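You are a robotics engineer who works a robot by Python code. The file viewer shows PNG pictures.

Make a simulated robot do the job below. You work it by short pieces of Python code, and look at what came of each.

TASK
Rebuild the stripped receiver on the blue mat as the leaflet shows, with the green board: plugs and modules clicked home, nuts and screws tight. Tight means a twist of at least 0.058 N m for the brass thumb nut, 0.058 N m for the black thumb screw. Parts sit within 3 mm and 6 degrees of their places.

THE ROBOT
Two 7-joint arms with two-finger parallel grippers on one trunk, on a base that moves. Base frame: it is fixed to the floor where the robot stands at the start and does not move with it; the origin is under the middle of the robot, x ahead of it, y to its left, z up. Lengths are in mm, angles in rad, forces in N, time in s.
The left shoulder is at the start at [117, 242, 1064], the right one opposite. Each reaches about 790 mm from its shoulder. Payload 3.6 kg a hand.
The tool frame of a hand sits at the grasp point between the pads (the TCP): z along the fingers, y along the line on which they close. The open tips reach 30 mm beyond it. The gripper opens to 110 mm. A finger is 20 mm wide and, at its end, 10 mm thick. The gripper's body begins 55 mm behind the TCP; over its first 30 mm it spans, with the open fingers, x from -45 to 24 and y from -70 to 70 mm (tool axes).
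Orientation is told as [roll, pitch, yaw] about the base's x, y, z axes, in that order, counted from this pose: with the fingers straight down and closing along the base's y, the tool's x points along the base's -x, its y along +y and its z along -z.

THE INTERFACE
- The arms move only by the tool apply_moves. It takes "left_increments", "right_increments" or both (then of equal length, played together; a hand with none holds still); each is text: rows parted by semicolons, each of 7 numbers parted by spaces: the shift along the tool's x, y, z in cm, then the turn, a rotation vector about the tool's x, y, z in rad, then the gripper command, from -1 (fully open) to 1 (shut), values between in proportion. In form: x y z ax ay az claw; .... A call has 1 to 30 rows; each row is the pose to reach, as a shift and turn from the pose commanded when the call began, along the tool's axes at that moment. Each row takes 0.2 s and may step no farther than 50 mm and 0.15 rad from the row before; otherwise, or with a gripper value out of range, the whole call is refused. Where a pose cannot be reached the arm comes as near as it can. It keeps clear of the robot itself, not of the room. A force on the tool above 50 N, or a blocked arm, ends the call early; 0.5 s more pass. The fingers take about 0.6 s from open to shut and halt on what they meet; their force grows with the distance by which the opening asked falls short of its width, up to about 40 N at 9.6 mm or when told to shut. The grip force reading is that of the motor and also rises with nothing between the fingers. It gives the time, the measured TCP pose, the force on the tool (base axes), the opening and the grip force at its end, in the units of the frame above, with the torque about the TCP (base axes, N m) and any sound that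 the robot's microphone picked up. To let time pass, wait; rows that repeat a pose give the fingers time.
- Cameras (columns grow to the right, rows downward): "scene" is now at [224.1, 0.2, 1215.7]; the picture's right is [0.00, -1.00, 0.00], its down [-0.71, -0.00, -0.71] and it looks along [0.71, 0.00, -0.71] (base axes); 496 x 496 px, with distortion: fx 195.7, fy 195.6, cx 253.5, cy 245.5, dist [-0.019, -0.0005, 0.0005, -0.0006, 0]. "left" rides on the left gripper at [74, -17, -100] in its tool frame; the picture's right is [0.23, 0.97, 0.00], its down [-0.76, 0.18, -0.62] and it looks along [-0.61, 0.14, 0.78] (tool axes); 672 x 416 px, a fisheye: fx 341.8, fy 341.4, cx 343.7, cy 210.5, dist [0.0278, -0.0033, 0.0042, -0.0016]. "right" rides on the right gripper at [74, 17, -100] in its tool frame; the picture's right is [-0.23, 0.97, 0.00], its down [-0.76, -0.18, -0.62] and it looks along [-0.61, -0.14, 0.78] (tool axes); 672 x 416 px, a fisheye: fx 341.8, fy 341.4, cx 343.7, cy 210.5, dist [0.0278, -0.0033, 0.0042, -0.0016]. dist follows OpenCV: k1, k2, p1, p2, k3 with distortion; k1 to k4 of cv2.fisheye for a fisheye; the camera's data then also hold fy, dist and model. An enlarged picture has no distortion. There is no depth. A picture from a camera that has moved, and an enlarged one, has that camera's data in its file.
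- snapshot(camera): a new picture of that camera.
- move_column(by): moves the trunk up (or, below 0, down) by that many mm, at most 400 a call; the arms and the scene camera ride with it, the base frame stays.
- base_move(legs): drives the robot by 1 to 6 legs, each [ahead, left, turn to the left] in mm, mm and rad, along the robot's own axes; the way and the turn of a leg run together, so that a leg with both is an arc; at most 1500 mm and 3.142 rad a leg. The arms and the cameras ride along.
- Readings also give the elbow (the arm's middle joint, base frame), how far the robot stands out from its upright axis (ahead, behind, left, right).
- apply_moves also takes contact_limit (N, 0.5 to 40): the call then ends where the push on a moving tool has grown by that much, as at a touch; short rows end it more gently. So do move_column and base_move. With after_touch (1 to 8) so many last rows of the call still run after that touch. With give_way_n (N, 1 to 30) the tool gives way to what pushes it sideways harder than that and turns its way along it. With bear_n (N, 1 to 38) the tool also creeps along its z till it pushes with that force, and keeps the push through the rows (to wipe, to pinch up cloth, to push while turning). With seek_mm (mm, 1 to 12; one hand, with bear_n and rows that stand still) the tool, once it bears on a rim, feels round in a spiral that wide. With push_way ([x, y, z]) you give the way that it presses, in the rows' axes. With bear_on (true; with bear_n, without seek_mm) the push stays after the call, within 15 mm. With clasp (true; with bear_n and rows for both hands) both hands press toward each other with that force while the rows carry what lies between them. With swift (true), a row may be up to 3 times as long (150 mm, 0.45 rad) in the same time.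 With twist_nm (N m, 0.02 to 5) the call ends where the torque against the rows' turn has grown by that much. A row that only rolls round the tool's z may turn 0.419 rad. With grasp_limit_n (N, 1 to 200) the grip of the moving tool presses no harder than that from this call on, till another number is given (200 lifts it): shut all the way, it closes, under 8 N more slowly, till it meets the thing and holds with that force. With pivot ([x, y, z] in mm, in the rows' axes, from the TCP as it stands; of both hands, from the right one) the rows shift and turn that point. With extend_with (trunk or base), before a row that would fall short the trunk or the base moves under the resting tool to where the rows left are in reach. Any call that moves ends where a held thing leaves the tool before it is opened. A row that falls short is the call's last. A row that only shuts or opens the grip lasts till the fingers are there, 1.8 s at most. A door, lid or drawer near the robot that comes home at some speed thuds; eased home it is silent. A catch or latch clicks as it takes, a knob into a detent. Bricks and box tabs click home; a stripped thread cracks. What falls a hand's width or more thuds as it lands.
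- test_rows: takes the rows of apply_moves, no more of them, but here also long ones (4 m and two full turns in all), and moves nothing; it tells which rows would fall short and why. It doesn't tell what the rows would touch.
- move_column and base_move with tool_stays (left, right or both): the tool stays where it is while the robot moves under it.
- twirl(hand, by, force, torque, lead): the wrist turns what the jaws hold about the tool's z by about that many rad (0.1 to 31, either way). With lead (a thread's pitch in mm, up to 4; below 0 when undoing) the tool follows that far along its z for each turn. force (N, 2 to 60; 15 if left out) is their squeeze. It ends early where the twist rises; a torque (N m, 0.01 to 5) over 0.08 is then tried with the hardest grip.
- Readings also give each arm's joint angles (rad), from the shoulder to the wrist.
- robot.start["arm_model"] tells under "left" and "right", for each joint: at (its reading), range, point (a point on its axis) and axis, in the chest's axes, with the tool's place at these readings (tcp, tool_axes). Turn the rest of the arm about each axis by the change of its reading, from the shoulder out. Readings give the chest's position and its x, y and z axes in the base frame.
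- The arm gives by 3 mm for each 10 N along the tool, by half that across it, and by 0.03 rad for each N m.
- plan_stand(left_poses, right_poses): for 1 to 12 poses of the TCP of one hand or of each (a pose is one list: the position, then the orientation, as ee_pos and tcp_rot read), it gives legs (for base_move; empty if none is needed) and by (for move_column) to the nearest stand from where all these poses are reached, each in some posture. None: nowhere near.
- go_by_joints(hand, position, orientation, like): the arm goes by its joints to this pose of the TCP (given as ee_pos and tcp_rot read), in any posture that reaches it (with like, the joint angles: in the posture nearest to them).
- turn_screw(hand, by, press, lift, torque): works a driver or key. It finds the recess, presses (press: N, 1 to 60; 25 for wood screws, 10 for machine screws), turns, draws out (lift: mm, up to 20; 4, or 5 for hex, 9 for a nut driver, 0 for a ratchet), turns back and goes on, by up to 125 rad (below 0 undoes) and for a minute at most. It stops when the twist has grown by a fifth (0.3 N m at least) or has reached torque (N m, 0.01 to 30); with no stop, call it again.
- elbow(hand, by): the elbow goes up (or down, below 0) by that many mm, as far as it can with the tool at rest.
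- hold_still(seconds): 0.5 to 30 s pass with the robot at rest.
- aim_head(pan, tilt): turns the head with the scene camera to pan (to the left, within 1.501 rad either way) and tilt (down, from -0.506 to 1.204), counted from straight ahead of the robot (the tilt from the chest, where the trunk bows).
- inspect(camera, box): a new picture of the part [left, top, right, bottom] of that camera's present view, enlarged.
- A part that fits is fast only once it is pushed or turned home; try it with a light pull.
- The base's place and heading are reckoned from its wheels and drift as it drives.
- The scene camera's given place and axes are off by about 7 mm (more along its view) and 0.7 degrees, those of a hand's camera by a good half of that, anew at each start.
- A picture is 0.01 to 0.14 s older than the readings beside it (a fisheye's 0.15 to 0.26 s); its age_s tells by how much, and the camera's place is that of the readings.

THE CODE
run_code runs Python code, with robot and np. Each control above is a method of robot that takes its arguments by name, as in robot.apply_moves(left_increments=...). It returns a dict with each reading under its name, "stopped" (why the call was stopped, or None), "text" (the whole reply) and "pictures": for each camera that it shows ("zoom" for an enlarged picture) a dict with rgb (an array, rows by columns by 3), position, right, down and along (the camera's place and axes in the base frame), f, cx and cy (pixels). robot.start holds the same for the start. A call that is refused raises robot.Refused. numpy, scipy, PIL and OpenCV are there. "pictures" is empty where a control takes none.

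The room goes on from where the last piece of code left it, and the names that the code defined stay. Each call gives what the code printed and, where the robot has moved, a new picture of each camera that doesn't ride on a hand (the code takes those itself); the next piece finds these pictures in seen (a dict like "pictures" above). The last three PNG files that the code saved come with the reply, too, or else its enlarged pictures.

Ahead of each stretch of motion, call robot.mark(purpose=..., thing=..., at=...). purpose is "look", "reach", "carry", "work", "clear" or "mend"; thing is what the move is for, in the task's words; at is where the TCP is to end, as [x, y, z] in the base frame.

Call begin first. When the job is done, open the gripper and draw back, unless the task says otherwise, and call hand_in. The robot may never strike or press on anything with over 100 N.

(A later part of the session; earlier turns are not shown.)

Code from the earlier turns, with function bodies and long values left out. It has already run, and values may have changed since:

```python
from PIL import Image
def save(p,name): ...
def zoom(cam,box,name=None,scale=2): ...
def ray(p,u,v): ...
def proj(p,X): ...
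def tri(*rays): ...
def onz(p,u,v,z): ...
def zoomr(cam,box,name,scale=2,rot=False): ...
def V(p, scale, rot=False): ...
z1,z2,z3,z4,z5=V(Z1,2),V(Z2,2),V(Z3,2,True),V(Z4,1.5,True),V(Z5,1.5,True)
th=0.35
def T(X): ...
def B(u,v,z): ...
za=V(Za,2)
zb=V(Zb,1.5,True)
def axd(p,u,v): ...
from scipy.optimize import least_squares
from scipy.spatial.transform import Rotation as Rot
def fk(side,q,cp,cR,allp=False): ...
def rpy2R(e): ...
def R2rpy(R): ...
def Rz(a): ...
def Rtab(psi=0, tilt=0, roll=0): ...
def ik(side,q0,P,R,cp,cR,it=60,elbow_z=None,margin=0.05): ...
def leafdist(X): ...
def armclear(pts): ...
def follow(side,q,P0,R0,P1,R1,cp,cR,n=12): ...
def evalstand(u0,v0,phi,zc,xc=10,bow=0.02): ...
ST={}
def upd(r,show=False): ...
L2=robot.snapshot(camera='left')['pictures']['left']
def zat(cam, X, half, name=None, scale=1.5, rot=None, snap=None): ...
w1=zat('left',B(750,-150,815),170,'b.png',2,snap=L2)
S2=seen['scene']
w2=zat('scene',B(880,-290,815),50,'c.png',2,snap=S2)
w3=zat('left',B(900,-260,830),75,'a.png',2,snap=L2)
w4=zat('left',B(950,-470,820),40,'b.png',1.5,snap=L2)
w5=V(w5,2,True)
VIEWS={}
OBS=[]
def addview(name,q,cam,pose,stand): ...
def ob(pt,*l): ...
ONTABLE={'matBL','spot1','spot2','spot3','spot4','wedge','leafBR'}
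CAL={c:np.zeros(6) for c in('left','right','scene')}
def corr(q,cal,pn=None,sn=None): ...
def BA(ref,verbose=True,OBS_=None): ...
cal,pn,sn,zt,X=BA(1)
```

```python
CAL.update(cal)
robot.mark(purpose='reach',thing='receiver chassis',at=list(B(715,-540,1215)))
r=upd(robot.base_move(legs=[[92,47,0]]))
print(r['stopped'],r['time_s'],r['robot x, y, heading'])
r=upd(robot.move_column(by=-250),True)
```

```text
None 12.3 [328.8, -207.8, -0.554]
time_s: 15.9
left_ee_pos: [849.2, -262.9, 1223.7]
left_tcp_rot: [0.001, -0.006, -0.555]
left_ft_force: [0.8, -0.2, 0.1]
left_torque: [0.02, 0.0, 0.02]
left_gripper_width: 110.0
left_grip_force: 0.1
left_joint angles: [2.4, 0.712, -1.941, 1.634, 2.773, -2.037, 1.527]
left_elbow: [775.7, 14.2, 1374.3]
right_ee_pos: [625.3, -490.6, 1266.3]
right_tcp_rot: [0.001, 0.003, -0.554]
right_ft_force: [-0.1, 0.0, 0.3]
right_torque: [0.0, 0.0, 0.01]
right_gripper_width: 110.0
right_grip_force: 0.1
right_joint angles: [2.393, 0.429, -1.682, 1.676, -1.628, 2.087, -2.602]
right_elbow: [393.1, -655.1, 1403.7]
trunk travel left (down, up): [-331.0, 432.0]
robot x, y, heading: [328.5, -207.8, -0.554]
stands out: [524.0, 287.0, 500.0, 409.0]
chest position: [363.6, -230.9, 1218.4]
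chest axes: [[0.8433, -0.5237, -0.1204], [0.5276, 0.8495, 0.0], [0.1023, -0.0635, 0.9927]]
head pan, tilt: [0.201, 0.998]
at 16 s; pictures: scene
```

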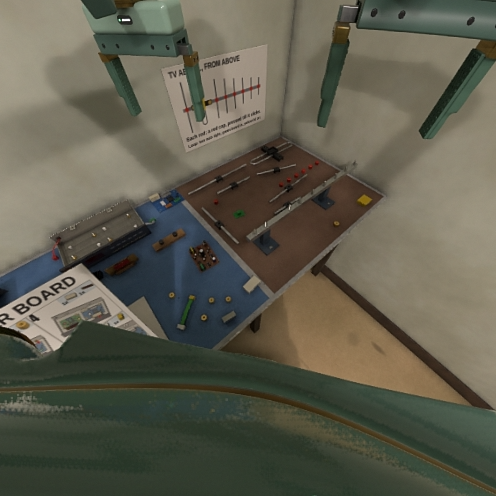

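```python
S3=seen['scene']; L3=robot.snapshot(camera='left')['pictures']['left']
x1=zat('left',B(930,-340,810),125,'a.png',2,snap=L3)
x2=zat('scene',B(920,-340,810),70,'b.png',2,snap=S3)
x3=zat('scene',B(560,-430,810),60,'c.png',2,snap=S3)
```

```text
at 16 s; pictures: a.png, b.png, c.png
```

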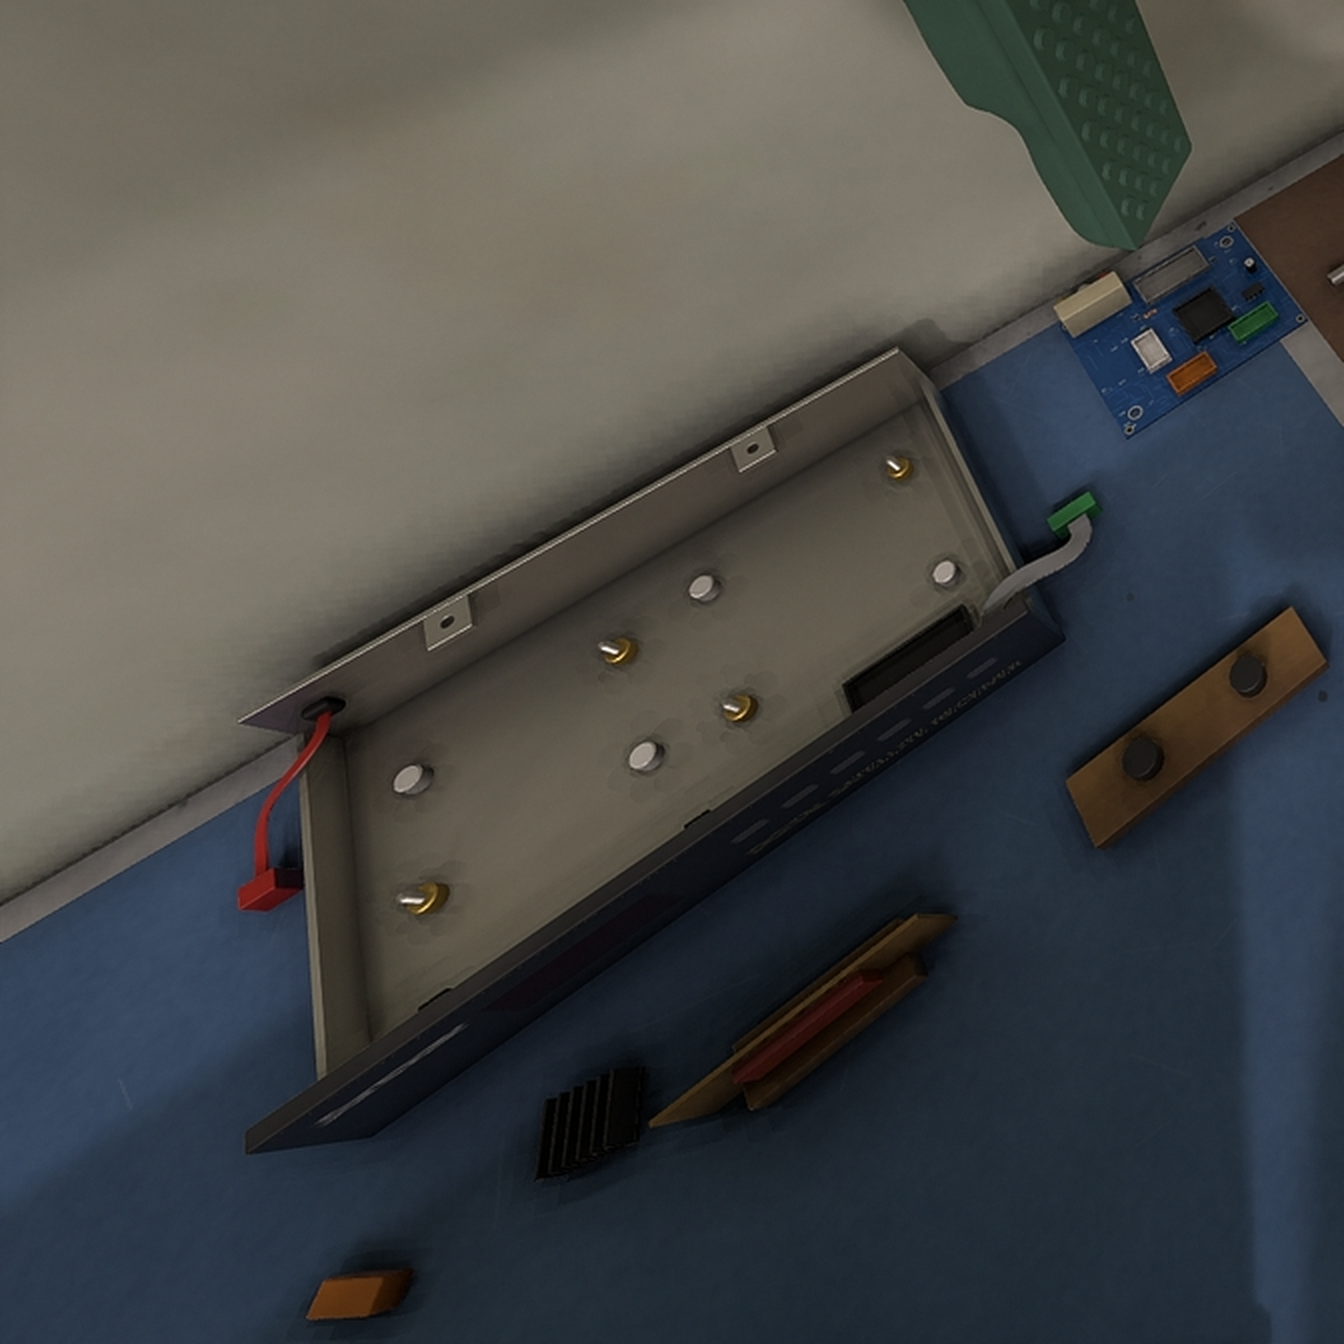

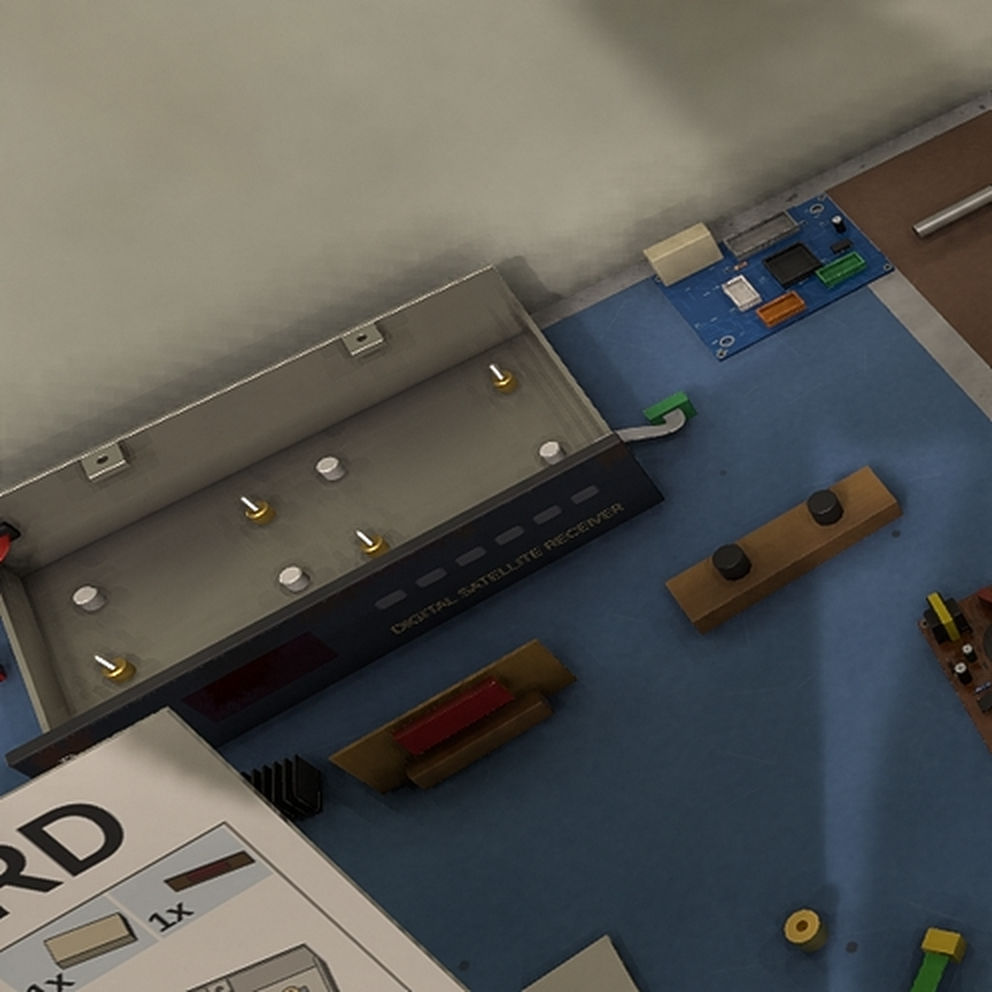

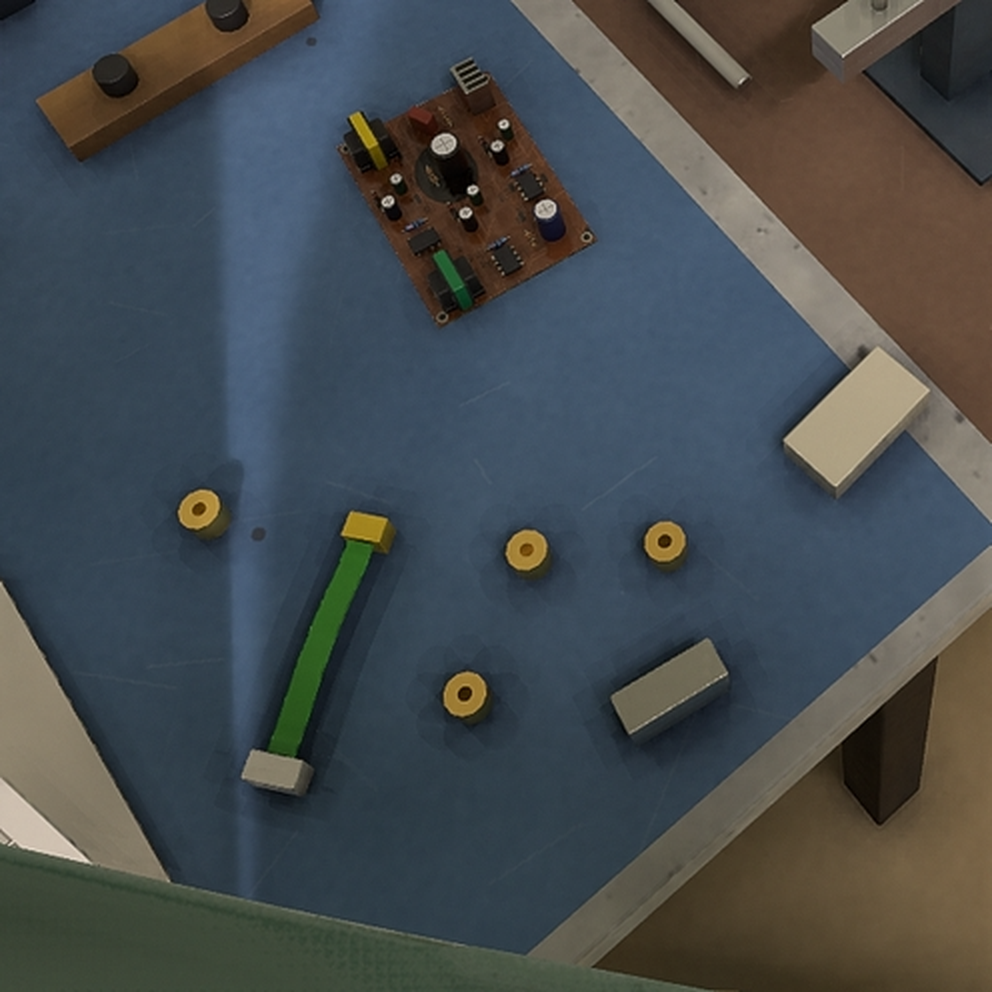

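```python
addview('x1',x1,'left','L3',2); addview('x2',x2,'scene','S3',2); addview('x3',x3,'scene','S3',2)
def obs(view,**kw):
    for k,(u,v) in kw.items(): OBS.append((k,view,u,v))
obs('x1',tabL=(447,622),tabR=(752,449),btL=(238,721),btR=(895,348),fbL=(373,1136),fbR=(1066,638),ftL=(246,1152),padBL=(408,779),padFL=(642,756),padBR=(702,587),padFR=(943,572),scr1=(1141,758),scr2=(1247,675),bH_FL=(1135,413),bH_BR=(1226,242),bS_FR=(1300,318),spot3=(1130,597),spot4=(1322,696),dispTL=(649,1125),dispTR=(917,914))
obs('x2',tabL=(102,460),tabR=(361,338),btR=(492,265),fbR=(665,497),padBL=(86,595),padFL=(291,575),padBR=(328,465),padFR=(550,450),scr1=(729,558),scr2=(822,502),bH_FL=(727,342),bH_BR=(816,209),bS_FR=(888,268),spot3=(723,473),spot4=(896,534),leafTR=(168,707),wedge=(609,935),nut1=(802,926),spot1=(852,947),dispTL=(330,758),dispTR=(538,640))
obs('x3',scr1=(113,71),nut1=(199,509),spot1=(258,534),spot4=(311,42))
ob('dispTL',('w3',828,940),('z5',459,655)); ob('dispTR',('w3',1097,734),('z5',637,565),('w2',614,539))
cal,pn,sn,zt,X=BA(2); CAL.update(cal)
for k,v in X.items(): print(k,T(v),end='; ')
def Q(v,cam=None):
    if isinstance(v,str): return corr(VIEWS[v]['q'],CAL[VIEWS[v]['cam']],pn.get(VIEWS[v]['pose']),sn.get(VIEWS[v]['stand']))
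    return corr(v,CAL[cam or v['cam']])
print()
for k,(v,a,b,h) in {'edge':('x3',596,966,0),'edge2':('x3',990,612,0),'wall':('x1',100,846,0),'wall2':('x1',1300,158,0),'nut2':('x3',526,549,13),'nut3':('x3',664,541,13),'nut4':('x3',464,694,13),'can':('x3',670,687,14),'mod':('x3',855,416,12),'yel':('x3',366,527,12),'whi':('x3',273,768,12),
  'hs1':('x1',537,1180,16),'hs2':('x1',612,1068,16),'hs3':('x1',645,1068,0),'or1':('x1',306,1319,11),'or2':('x1',385,1272,11),'or3':('x1',322,1279,11),'or4':('x1',370,1315,11),'blk1':('x1',1065,780,12),'blk2':('x1',1293,606,12),'red':('x1',258,891,14),'grn':('x1',1070,512,11),'hold1':('x1',750,1110,10),'hold2':('x1',927,976,10)}.items():
    print(k,T(onz(Q(v),a,b,zt+h)))
```

```text
left [ 4.8 -0.4  0.9 -1.4  0.3  0.9] +- [3.  2.6 2.9 1.9 1.9 2.5]
right [ 8.1  6.1 -4.2 -0.  -0.8  0.1] +- [3.  3.1 3.3 1.9 1.9 2.5]
scene [ 5.1  2.7  4.6  4.1  1.9 -3.9] +- [2.5 2.5 3.1 2.  2.1 2.5]
stands {0: array([ 2.1, -3.2,  0.1]), 1: array([ 0.5, -0.6, -0.8])} table 800.8 +- 3.6
rms 0.6603565030151424 [('ftL', 'z5', array([-3.7,  0.7]))]
bH_BR [1020.3 -568.2  802.4]; bH_FL [ 955.9 -478.4  802. ]; bS_FR [ 949.9 -575.7  801.2]; btL [1030.  -143.4  852.3]; btR [1030.8 -402.5  852.4]; covBL [960.8 183.2 841.4]; covBR [960.   23.7 841.1]; covH1 [886.4  35.2 841.2]; covH2 [766.8  35.9 840.8]; dispTL [ 803.4 -237.7  837.6]; dispTR [ 804.1 -327.5  836.4]; fbL [ 873.1 -142.   804.3]; fbR [ 873.9 -404.8  804. ]; ftL [ 873.9 -141.2  850.6]; gH_BR [ 757.8 -122.5  811.8]; gS_BL [768.3 -38.4 811.5]; leafBR [ 483.9 -287.   801.3]; leafTL [ 633.4  132.1 1066.4]; leafTR [ 633.4 -287.5 1065.6]; matBL [1031.3  175.2  800.7]; nut1 [ 619.6 -352.2  814.4]; padBL [ 990.1 -169.8  813.6]; padBR [ 995.8 -283.9  813.5]; padFL [ 938.  -247.8  813.9]; padFR [ 932.1 -373.7  813.9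]; posterBL [1050.6 -680.2  910.9]; posterBR [ 1053.8 -1104.2   910.3]; posterTR [ 1057.1 -1106.6  1168.3]; scr1 [ 803.3 -412.9  820.9]; scr2 [ 803.  -462.8  821.9]; spot1 [ 605.3 -362.   800.5]; spot2 [1016.7   36.2  800.8]; spot3 [ 873.2 -435.2  800.8]; spot4 [ 780.3 -483.6  800.4]; tabL [1020.9 -212.9  852.8]; tabR [1021.4 -332.7  852.3]; wedge [ 676.  -286.9  800.9]; 
edge [ 417.8 -374.3  800.8]
edge2 [ 417.7 -538.7  800.8]
wall [1049.9  -59.9  800.8]
wall2 [1047.4 -635.2  800.8]
nut2 [ 534.4 -430.   813.8]
nut3 [ 505.9 -467.4  813.8]
nut4 [ 507.7 -387.9  813.8]
can [ 465.6 -439.9  814.8]
mod [ 498.1 -546.5  812.8]
yel [ 577.1 -392.5  812.8]
whi [ 528.4 -329.4  812.8]
hs1 [ 818.8 -193.8  816.8]
hs2 [ 834.8 -219.7  816.8]
hs3 [ 833.  -220.8  800.8]
or1 [ 830.8 -126.5  811.8]
or2 [ 827.3 -147.7  811.8]
or3 [ 838.5 -131.1  811.8]
or4 [ 818.7 -142.9  811.8]
blk1 [ 818.2 -383.3  812.8]
blk2 [ 817.5 -493.2  812.8]
red [ 980.9 -120.5  814.8]
grn [ 922.7 -431.2  811.8]
hold1 [ 793.5 -252.8  810.8]
hold2 [ 791.1 -315.3  810.8]
at 16 s; pictures: none, as the robot has not moved
```

```python
RT=Rz(th)
CMD={}; GW={'left':110.,'right':110.}
def meas(side='left'):
    return RT.T@np.array(ST[side+'_ee_pos'],float), RT.T@rpy2R(np.array(ST[side+'_tcp_rot'],float))
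def sync(side='left'): CMD[side]=meas(side)
sync('left'); sync('right')
def gcmd(w): return float(np.clip(1-w/55.,-1,1))
def slerp(R0,R1,t): return Rot.from_rotvec(Rot.from_matrix(R1@R0.T).as_rotvec()*t).as_matrix()@R0
def ang(R0,R1): return np.linalg.norm(Rot.from_matrix(R1@R0.T).as_rotvec())
def mkpath(side,wps,step=42,rstep=0.13,blend=40,ease=True):
    P0,R0=CMD[side]; W=[(P0,R0,GW[side])]
    for w in wps:
        P=np.array(w[0],float) if w[0] is not None else W[-1][0]
        R=w[1] if len(w)>1 and w[1] is not None else W[-1][1]
        g=w[2] if len(w)>2 and w[2] is not None else W[-1][2]
        W.append((P,R,g))
    def at(i,t): a,b=W[i],W[i+1]; return (a[0]+(b[0]-a[0])*t,slerp(a[1],b[1],t),a[2]+(b[2]-a[2])*t)
    def mix(a,b,t): return (a[0]+(b[0]-a[0])*t,slerp(a[1],b[1],t),a[2]+(b[2]-a[2])*t)
    Ls=[max(np.linalg.norm(W[i+1][0]-W[i][0]),1e-6) for i in range(len(W)-1)]
    D=[]; n=len(Ls)
    fr=[0]+[min(blend,0.45*Ls[i],0.45*Ls[i+1]) for i in range(n-1)]+[0]
    for i in range(n):
        t0,t1=fr[i]/Ls[i],1-fr[i+1]/Ls[i]
        D+=[at(i,t) for t in np.linspace(t0,t1,40)]
        if i<n-1 and fr[i+1]>0:
            a,b,c=at(i,t1),W[i+1],at(i+1,fr[i+1]/Ls[i+1])
            D+=[mix(mix(a,b,t),mix(b,c,t),t) for t in np.linspace(0,1,16)[1:-1]]
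    c=np.r_[0,np.cumsum([max(np.linalg.norm(D[i+1][0]-D[i][0])/step,ang(D[i][1],D[i+1][1])/rstep,abs(D[i+1][2]-D[i][2])/40,1e-9) for i in range(len(D)-1)])]
    N=max(1,int(np.ceil(c[-1]+(1.0 if ease and c[-1]>1 else 0)-1e-6)))
    v=np.ones(N)
    if ease and N>=2: v[0]=0.5; v[-1]=0.5
    s=np.cumsum(v)/v.sum()*c[-1]
    out=[]
    for x in s:
        j=min(np.searchsorted(c,x,side='right')-1,len(D)-2); out.append(mix(D[j],D[j+1],min(1,(x-c[j])/(c[j+1]-c[j]))))
    out[-1]=W[-1]
    return out
def rows(side,path):
    P0,R0=CMD[side]
    return '; '.join(' '.join('%.4f'%x for x in np.r_[R0.T@(P-P0)/10,Rot.from_matrix(R0.T@R).as_rotvec(),gcmd(g)]) for P,R,g in path)
def chest(): return RT.T@np.array(ST['chest position'],float), RT.T@np.array(ST['chest axes'],float).T
def brief(r,side='left'):
    P,R=meas(side); e=R2rpy(R)
    print('t',r['time_s'],'stop:',r['stopped'],'| P',P.round(1),'rpy',[round(x,3) for x in e],'F',(RT.T@np.array(r[side+'_ft_force'])).round(1),'M',[round(x,2) for x in RT.T@np.array(r[side+'_torque'])],'w',r[side+'_gripper_width'],'gf',r[side+'_grip_force'])
    print('   q',r[side+'_joint angles'],'elbow',T(r[side+'_elbow']).round(0),'cmd',CMD[side][0].round(1))
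    known=('time_s','left_','right_','trunk travel','robot x','stands out','chest ','head pan')
    for l in r['text'].split('\n'):
        if l.strip() and not l.startswith(known): print('   >',l)
def run(path,side='left',quiet=False,**kw):
    while path:
        part,path=path[:30],path[30:]
        r=upd(robot.apply_moves(**{side+'_increments':rows(side,part)},**kw))
        GW[side]=part[-1][2]
        if r['stopped'] or any(k in kw for k in('bear_n','give_way_n','extend_with')): sync(side)
        else:
            CMD[side]=(part[-1][0],part[-1][1])
            P,R=meas(side)
            if np.linalg.norm(P-CMD[side][0])>4 or ang(R,CMD[side][1])>0.03: print('!! off the command',P-CMD[side][0],ang(R,CMD[side][1]))
        if r['stopped']: break
    if not quiet: brief(r,side)
    return r
def go(*wps,side='left',step=42,rstep=0.13,blend=40,ease=True,hold=0,**kw):
    p=mkpath(side,wps,step,rstep,blend,ease); p+=[p[-1]]*hold
    return run(p,side,**kw)
def test(*wps,side='left',sim=True):
    p=mkpath(side,wps); k=max(1,int(np.ceil(len(p)/30))); pp=p[::-1][::k][::-1]
    print('test:',robot.test_rows(**{side+'_increments':rows(side,pp)})['text'])
    if sim:
        cp,cR=chest(); q=np.array(ST[side+'_joint angles']); mc=1e9
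        for P,R,g in p:
            q,e1,e2,pts=ik(side,q,P,R,cp,cR,it=15); mc=min(mc,armclear(pts))
        print(' sim: err %.1f q'%e1,[round(x,2) for x in q],'elbow',pts[3].round(0),'d',round(np.linalg.norm(pts[5]-pts[1])),'leaflet clearance',round(mc))
def mark(purpose,thing,at): robot.mark(purpose=purpose,thing=thing,at=[round(float(x),1) for x in RT@np.array(at,float)])
print(meas()[0],R2rpy(meas()[1]))
Rc=Rtab(-np.pi/2)
test(((878,-272,960),Rc,40))
test(((878,-272,960),Rc,40),((878,-272,862),Rc,40),((848,-282,862),Rc,40))
```

```text
[ 707.6 -538.1 1223.7] [ 0.  -0.  -0.9]
test: every row is in reach
 sim: err 0.0 q [np.float64(1.89), np.float64(1.59), np.float64(-1.98), np.float64(1.78), np.float64(2.02), np.float64(-1.64), np.float64(0.02)] elbow [ 725.  -34. 1209.] d 424 leaflet clearance 146
test: every row is in reach
 sim: err 0.0 q [np.float64(1.72), np.float64(1.48), np.float64(-2.15), np.float64(1.78), np.float64(1.79), np.float64(-1.22), np.float64(0.0)] elbow [ 740.  -59. 1202.] d 424 leaflet clearance 141
at 16 s; pictures: scene
```

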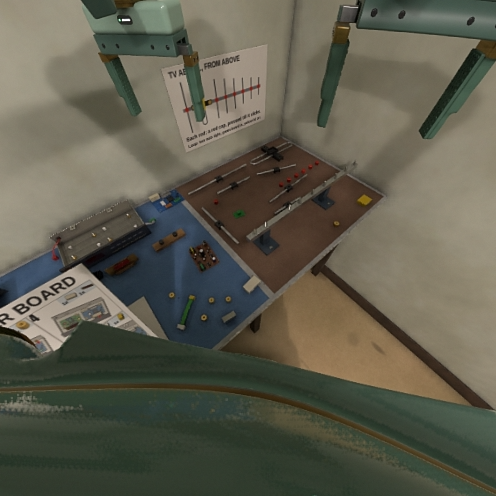

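```python
mark('reach','receiver chassis',(878,-272,862))
r=go(((878,-272,950),Rc,40))
L4=robot.snapshot(camera='left')['pictures']['left']
y1=zoomr('left',[136,0,552,416],'a.png',2,True); y1=V(y1,2,True)
save(L4,'b.png')
```

```text
t 18.9 stop: None | P [ 877.2 -271.9  949.3] rpy [np.float64(-0.006), np.float64(-0.001), np.float64(-1.571)] F [-0.3 -0.5  0.4] M [np.float64(-0.01), np.float64(-0.02), np.float64(-0.03)] w 40.0 gf 0.1
   q [1.819, 1.58, -1.941, 1.773, 2.0, -1.595, 0.007] elbow [ 726.  -34. 1212.] cmd [ 878. -272.  950.]
   > left joints allow a turn about the tool's z of: [2.967, -2.967]
at 19 s; pictures: scene, a.png, b.png
```

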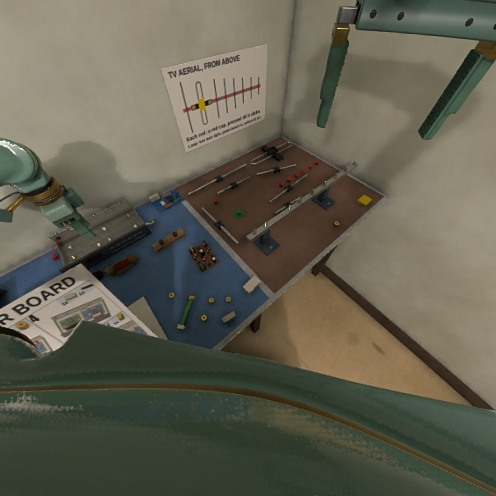

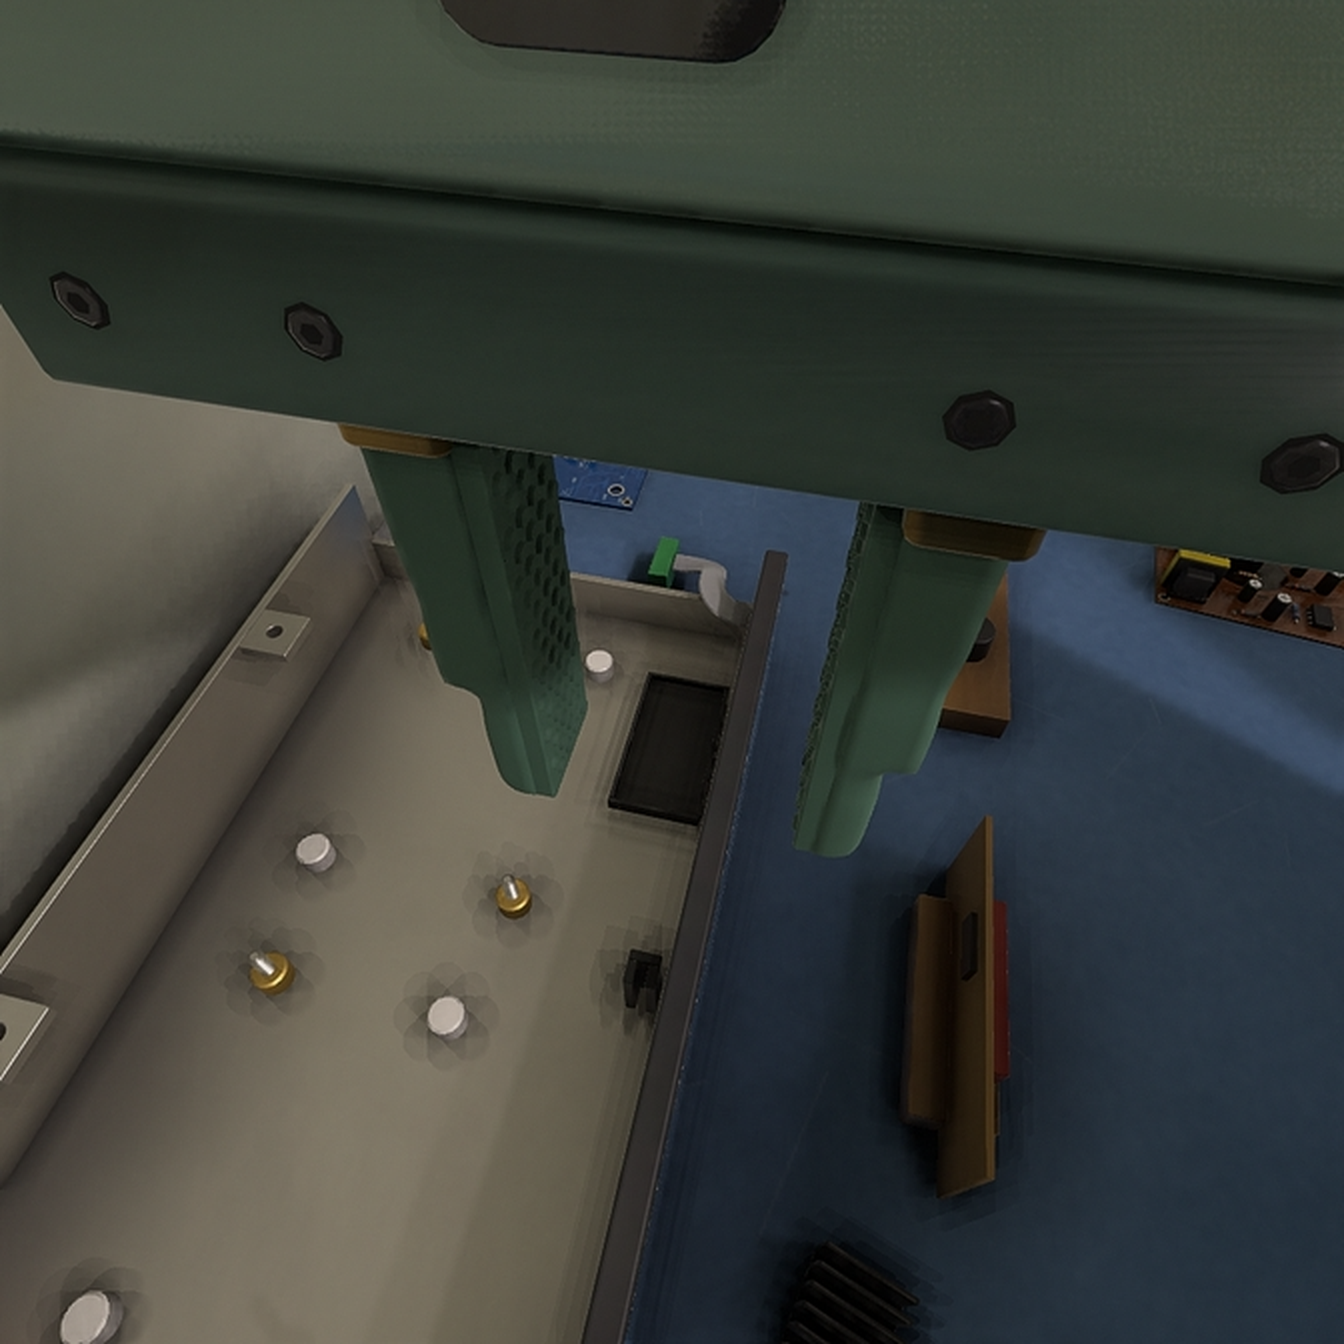

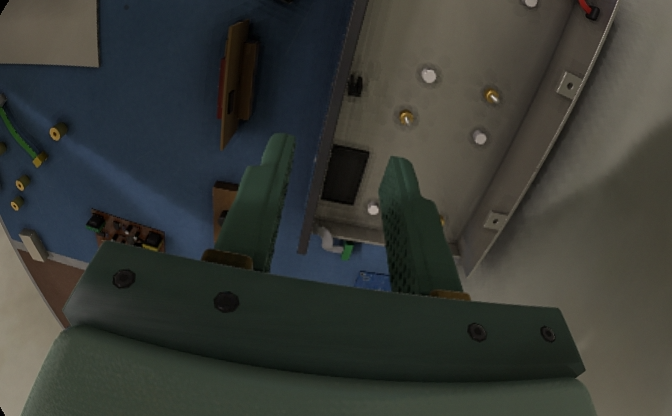

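```python
def brief(r,side='left'):
    P,R=meas(side); e=R2rpy(R); fl=lambda a,n:[round(float(x),n) for x in a]
    print('t',r['time_s'],'stop:',r['stopped'],'| P',fl(P,1),'rpy',fl(e,3),'F',fl(RT.T@np.array(r[side+'_ft_force']),1),'M',fl(RT.T@np.array(r[side+'_torque']),2),'w',r[side+'_gripper_width'],'gf',r[side+'_grip_force'])
    print('   q',fl(r[side+'_joint angles'],2),'elbow',T(r[side+'_elbow']).round(0),'cmd',CMD[side][0].round(1))
    known=('time_s','left_','right_','trunk travel','robot x','stands out','chest ','head pan')
    for l in r['text'].split('\n'):
        if l.strip() and not l.startswith(known) and 'joints allow' not in l: print('   >',l)
y2=V(zoomr('left',[300,0,600,200],'a.png',2,True),2,True)
y3=V(zoomr('left',[250,120,430,300],'b.png',2,True),2,True)
```

```text
at 19 s; pictures: a.png, b.png
```

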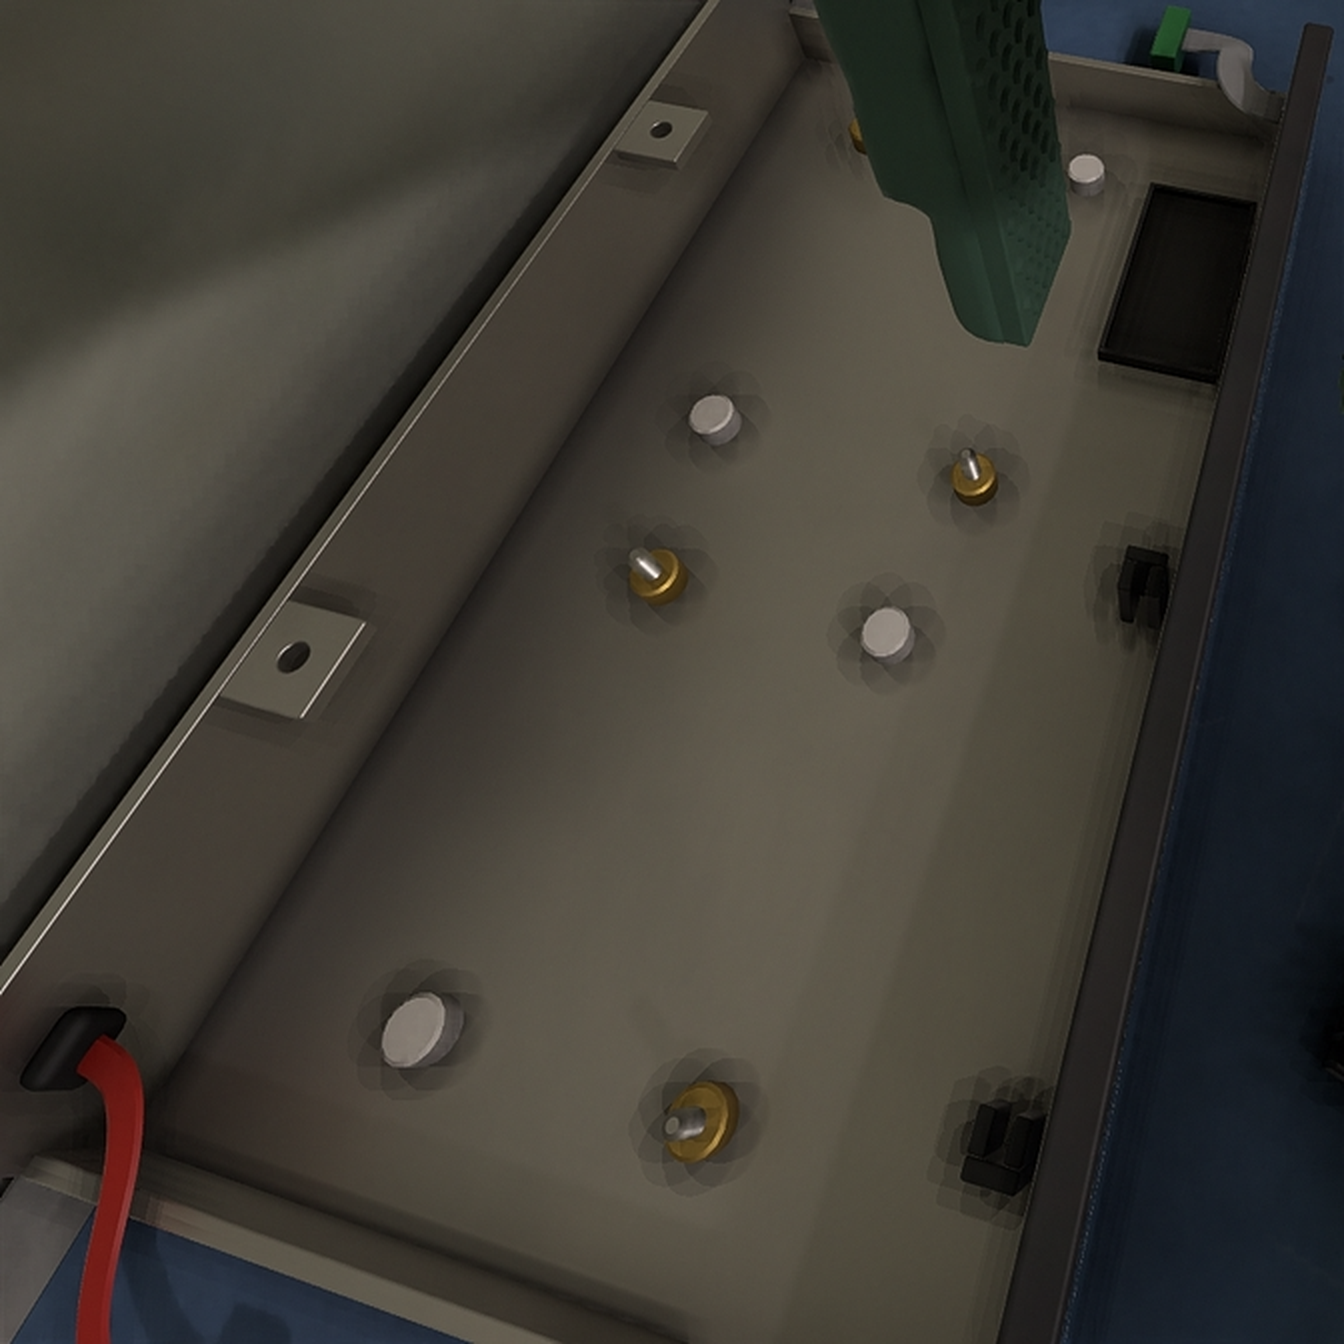

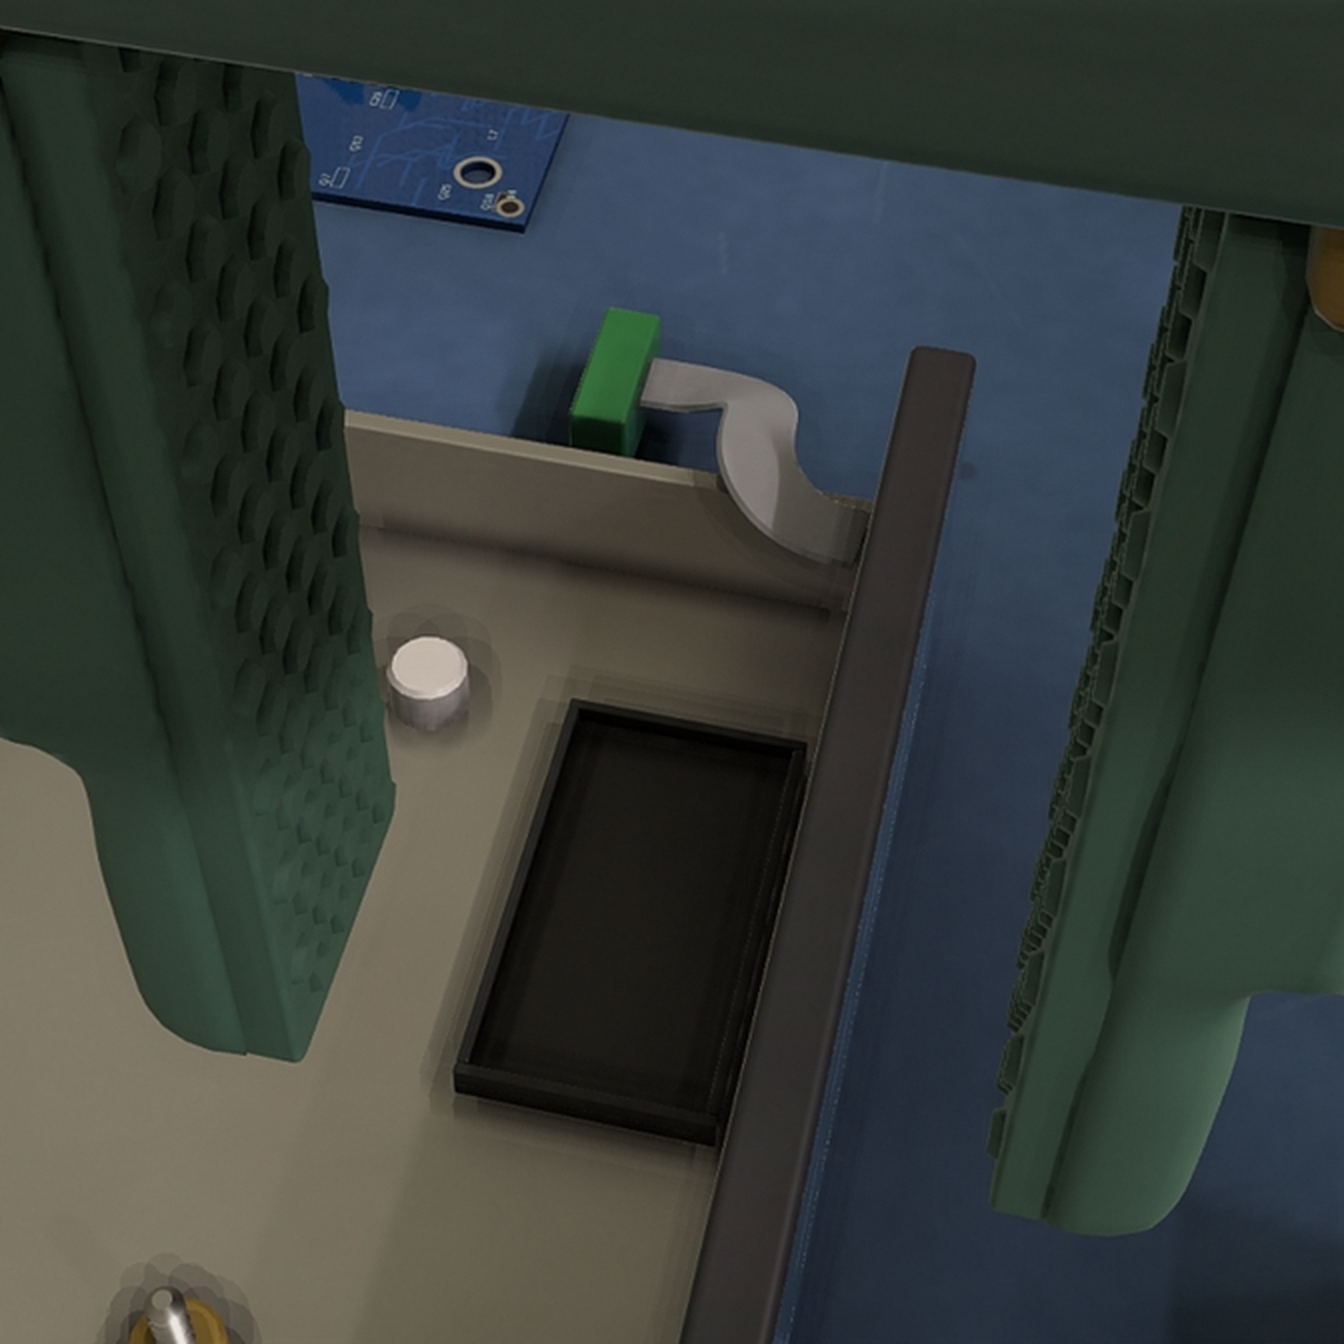

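```python
for n,q in (('y1',y1),('y2',y2),('y3',y3)): addview(n,q,'left','L4',2)
obs('y1',tabR=(274,631),btR=(353,486),padBR=(313,850),padFL=(447,1015),padFR=(599,661),padBL=(86,1318),bH_FL=(616,490),dispTR=(990,816),dispTL=(994,1178))
obs('y2',tabR=(661,129),tabL=(293,657),padBR=(711,413),padFL=(885,630),padFR=(1086,169),padBL=(414,1029),sFL=(671,1126),sBL=(636,555),sFR=(967,454),bayBL=(1098,350),bayBR=(1152,184))
obs('y3',padFR=(429,665),bH_FL=(477,173),spot3=(966,469),sFR=(162,1298),bayBL=(454,1064),bayBR=(574,700))
obs('x1',sFL=(402,902),sBL=(603,648),sFR=(726,706),sBR=(890,462),bayBL=(842,683),bayBR=(966,605))
obs('x2',sFL=(98,659),sBL=(242,499),sFR=(359,531),sBR=(491,367))
obs('w3',sFL=(499,721),sBL=(683,444),sFR=(839,509),sBR=(1004,222),bayBL=(969,493),bayBR=(1105,398))
obs('z4',sFL=(340,249),sBL=(515,110),sFR=(660,229),sBR=(841,64),bayBL=(768,282),bayBR=(918,267))
cal,pn,sn,zt,X=BA(2); CAL.update(cal)
for k,v in X.items(): print(k,T(v),end='; ')
print()
P,R=meas()
q=corr(y3,CAL['left'])
for y in (20,-20):
    for x in (10,-10):
        print(x,y,proj(q,RT@(P+R@[x,y,30])))
def totool(q,u,v,z=None,y=None,x=None,pose=None):
    P,R=pose or meas(); o,d=ray(q,u,v); o=R.T@(RT.T@o-P); d=R.T@(RT.T@d)
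    i,val=(2,z) if z is not None else (1,y) if y is not None else (0,x)
    return o+d*(val-o[i])/d[i]
for u,v in ((298,1061),(394,800),(992,1206)): print(totool(q,u,v,z=30))
```

```text
left [ 3.7 -1.6  0.4 -1.2  1.2 -0.4] +- [2.1 2.2 2.3 1.4 1.7 2.2]
right [ 6.8  5.6 -4.9 -0.1 -0.5 -0.4] +- [2.7 2.8 2.9 1.7 1.8 2.4]
scene [ 3.6  2.5  4.   4.   1.4 -4.4] +- [2.1 2.1 2.5 1.9 1.9 2.3]
stands {0: array([ 3.6, -4.6,  0.2]), 1: array([ 1.4, -1.1, -0.7])} table 803.2 +- 2.5
rms 0.872888255782505 [('ftL', 'z5', array([-4. ,  0.8])), ('sFL', 'x1', array([-0. , -3.9])), ('sFR', 'x1', array([-0.7, -3.9])), ('bayBL', 'z4', array([ 3.7, -2.1]))]
bH_BR [1017.8 -567.   803.9]; bH_FL [ 953.2 -477.5  804.1]; bS_FR [ 947.6 -574.6  802.9]; bayBL [ 911.4 -321.2  814.4]; bayBR [ 911.5 -374.7  812.8]; btL [1026.8 -143.6  854.4]; btR [1027.8 -401.8  853.8]; covBL [957.3 181.9 844. ]; covBR [956.7  23.  843.5]; covH1 [883.4  34.3 843.7]; covH2 [764.1  35.  843.5]; dispTL [ 800.4 -238.1  841. ]; dispTR [ 801.  -327.3  839.7]; fbL [ 870.4 -142.3  806.7]; fbR [ 871.4 -404.2  806.2]; ftL [ 871.1 -141.5  852.9]; gH_BR [ 755.3 -122.9  814.4]; gS_BL [765.7 -39.  814.1]; leafBR [ 482.5 -287.1  803.8]; leafTL [ 631.4  130.5 1068.5]; leafTR [ 631.8 -287.7 1067.4]; matBL [1027.6  174.   803.2]; nut1 [ 617.8 -352.   817.2]; padBL [ 986.5 -170.1  816.1]; padBR [ 993.1 -283.5  815.4]; padFL [ 934.9 -247.7  816.3]; padFR [ 929.4 -373.2  816.1]; posterBL [1048.3 -678.8  912.1]; posterBR [ 1051.3 -1100.9   911.5]; posterTR [ 1054.8 -1103.3  1168.7]; sBL [ 986.8 -247.8  825.8]; sBR [ 992.9 -373.4  825.3]; sFL [ 935.1 -170.   825.6]; sFR [ 929.6 -284.1  825.6]; scr1 [ 801.  -412.3  823.2]; scr2 [ 800.8 -462.   824.2]; spot1 [ 603.7 -361.8  803.1]; spot2 [1013.2   35.5  803.2]; spot3 [ 870.7 -434.4  802.9]; spot4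 [ 778.1 -482.8  802.8]; tabL [1017.7 -212.7  854.7]; tabR [1018.3 -332.3  854.3]; wedge [ 674.  -286.9  803.4]; 
10 20 [ 307.2 1100.8]
-10 20 [403.  834.5]
10 -20 [ 966.7 1241.7]
-10 -20 [1013.6  954.2]
[ 7.5 21.4 30. ]
[-12.5  21.4  30. ]
[  7.4 -21.1  30. ]
at 19 s; pictures: none, as the robot has not moved
```

```python
q=corr(y3,CAL['left'])
e=[T(onz(q,u,v,853.5)) for u,v in ((912,352),(975,358),(683,1340),(778,1340))]; print(e)
uc=np.mean([x[0] for x in e]); print(uc)
r=go(((uc,-272,866),),step=35)
r=go((None,None,0),grasp_limit_n=30,ease=False,hold=2)
```

```text
[array([ 877. , -403. ,  853.5]), array([ 869.7, -403.8,  853.5]), array([ 876.6, -280.2,  853.5]), array([ 868.8, -282. ,  853.5])]
873.0111449195781
t 20.2 stop: None | P [871.3, -272.8, 865.9] rpy [-0.005, -0.002, -1.573] F [0.8, 0.5, 0.7] M [0.01, -0.04, 0.01] w 40.0 gf 0.1
   q [1.63, 1.49, -2.03, 1.69, 1.84, -1.24, -0.1] elbow [ 738.  -55. 1200.] cmd [ 873. -272.  866.]
t 21.9 stop: None | P [873.5, -272.9, 865.7] rpy [-0.004, -0.002, -1.571] F [2.8, -0.6, -0.4] M [0.01, -0.09, 0.01] w 7.6 gf 29.2
   q [1.63, 1.49, -2.03, 1.69, 1.84, -1.24, -0.09] elbow [ 738.  -55. 1200.] cmd [ 873. -272.  866.]
at 22 s; pictures: scene
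```

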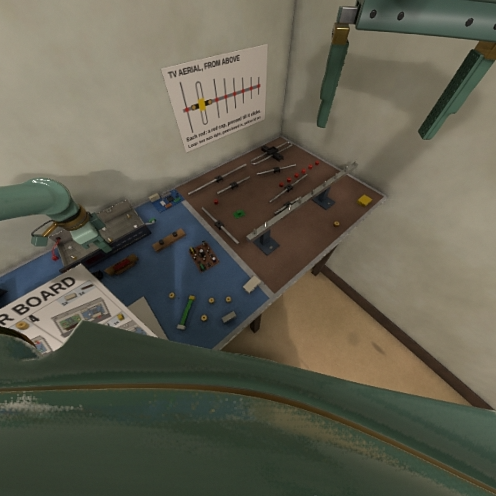

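```python
L5=robot.snapshot(camera='left')['pictures']['left']
y4=V(zoomr('left',[250,60,510,320],'a.png',2,True),2,True); pose5=meas()
mark('carry','receiver chassis',(843,-280,866))
r=go(((843,-280,866),),step=5,contact_limit=16,hold=1)
y5=V(zoomr('left',[136,0,552,416],'b.png',2,True),2,True)
```

```text
t 23.9 stop: None | P [844.3, -279.1, 864.6] rpy [-0.002, 0.0, -1.569] F [4.2, 1.9, 1.5] M [-0.08, -0.01, 0.07] w 7.6 gf 29.2
   q [1.62, 1.51, -2.03, 1.81, 1.77, -1.25, 0.03] elbow [ 738.  -49. 1201.] cmd [ 843. -280.  866.]
at 24 s; pictures: scene, a.png, b.png
```

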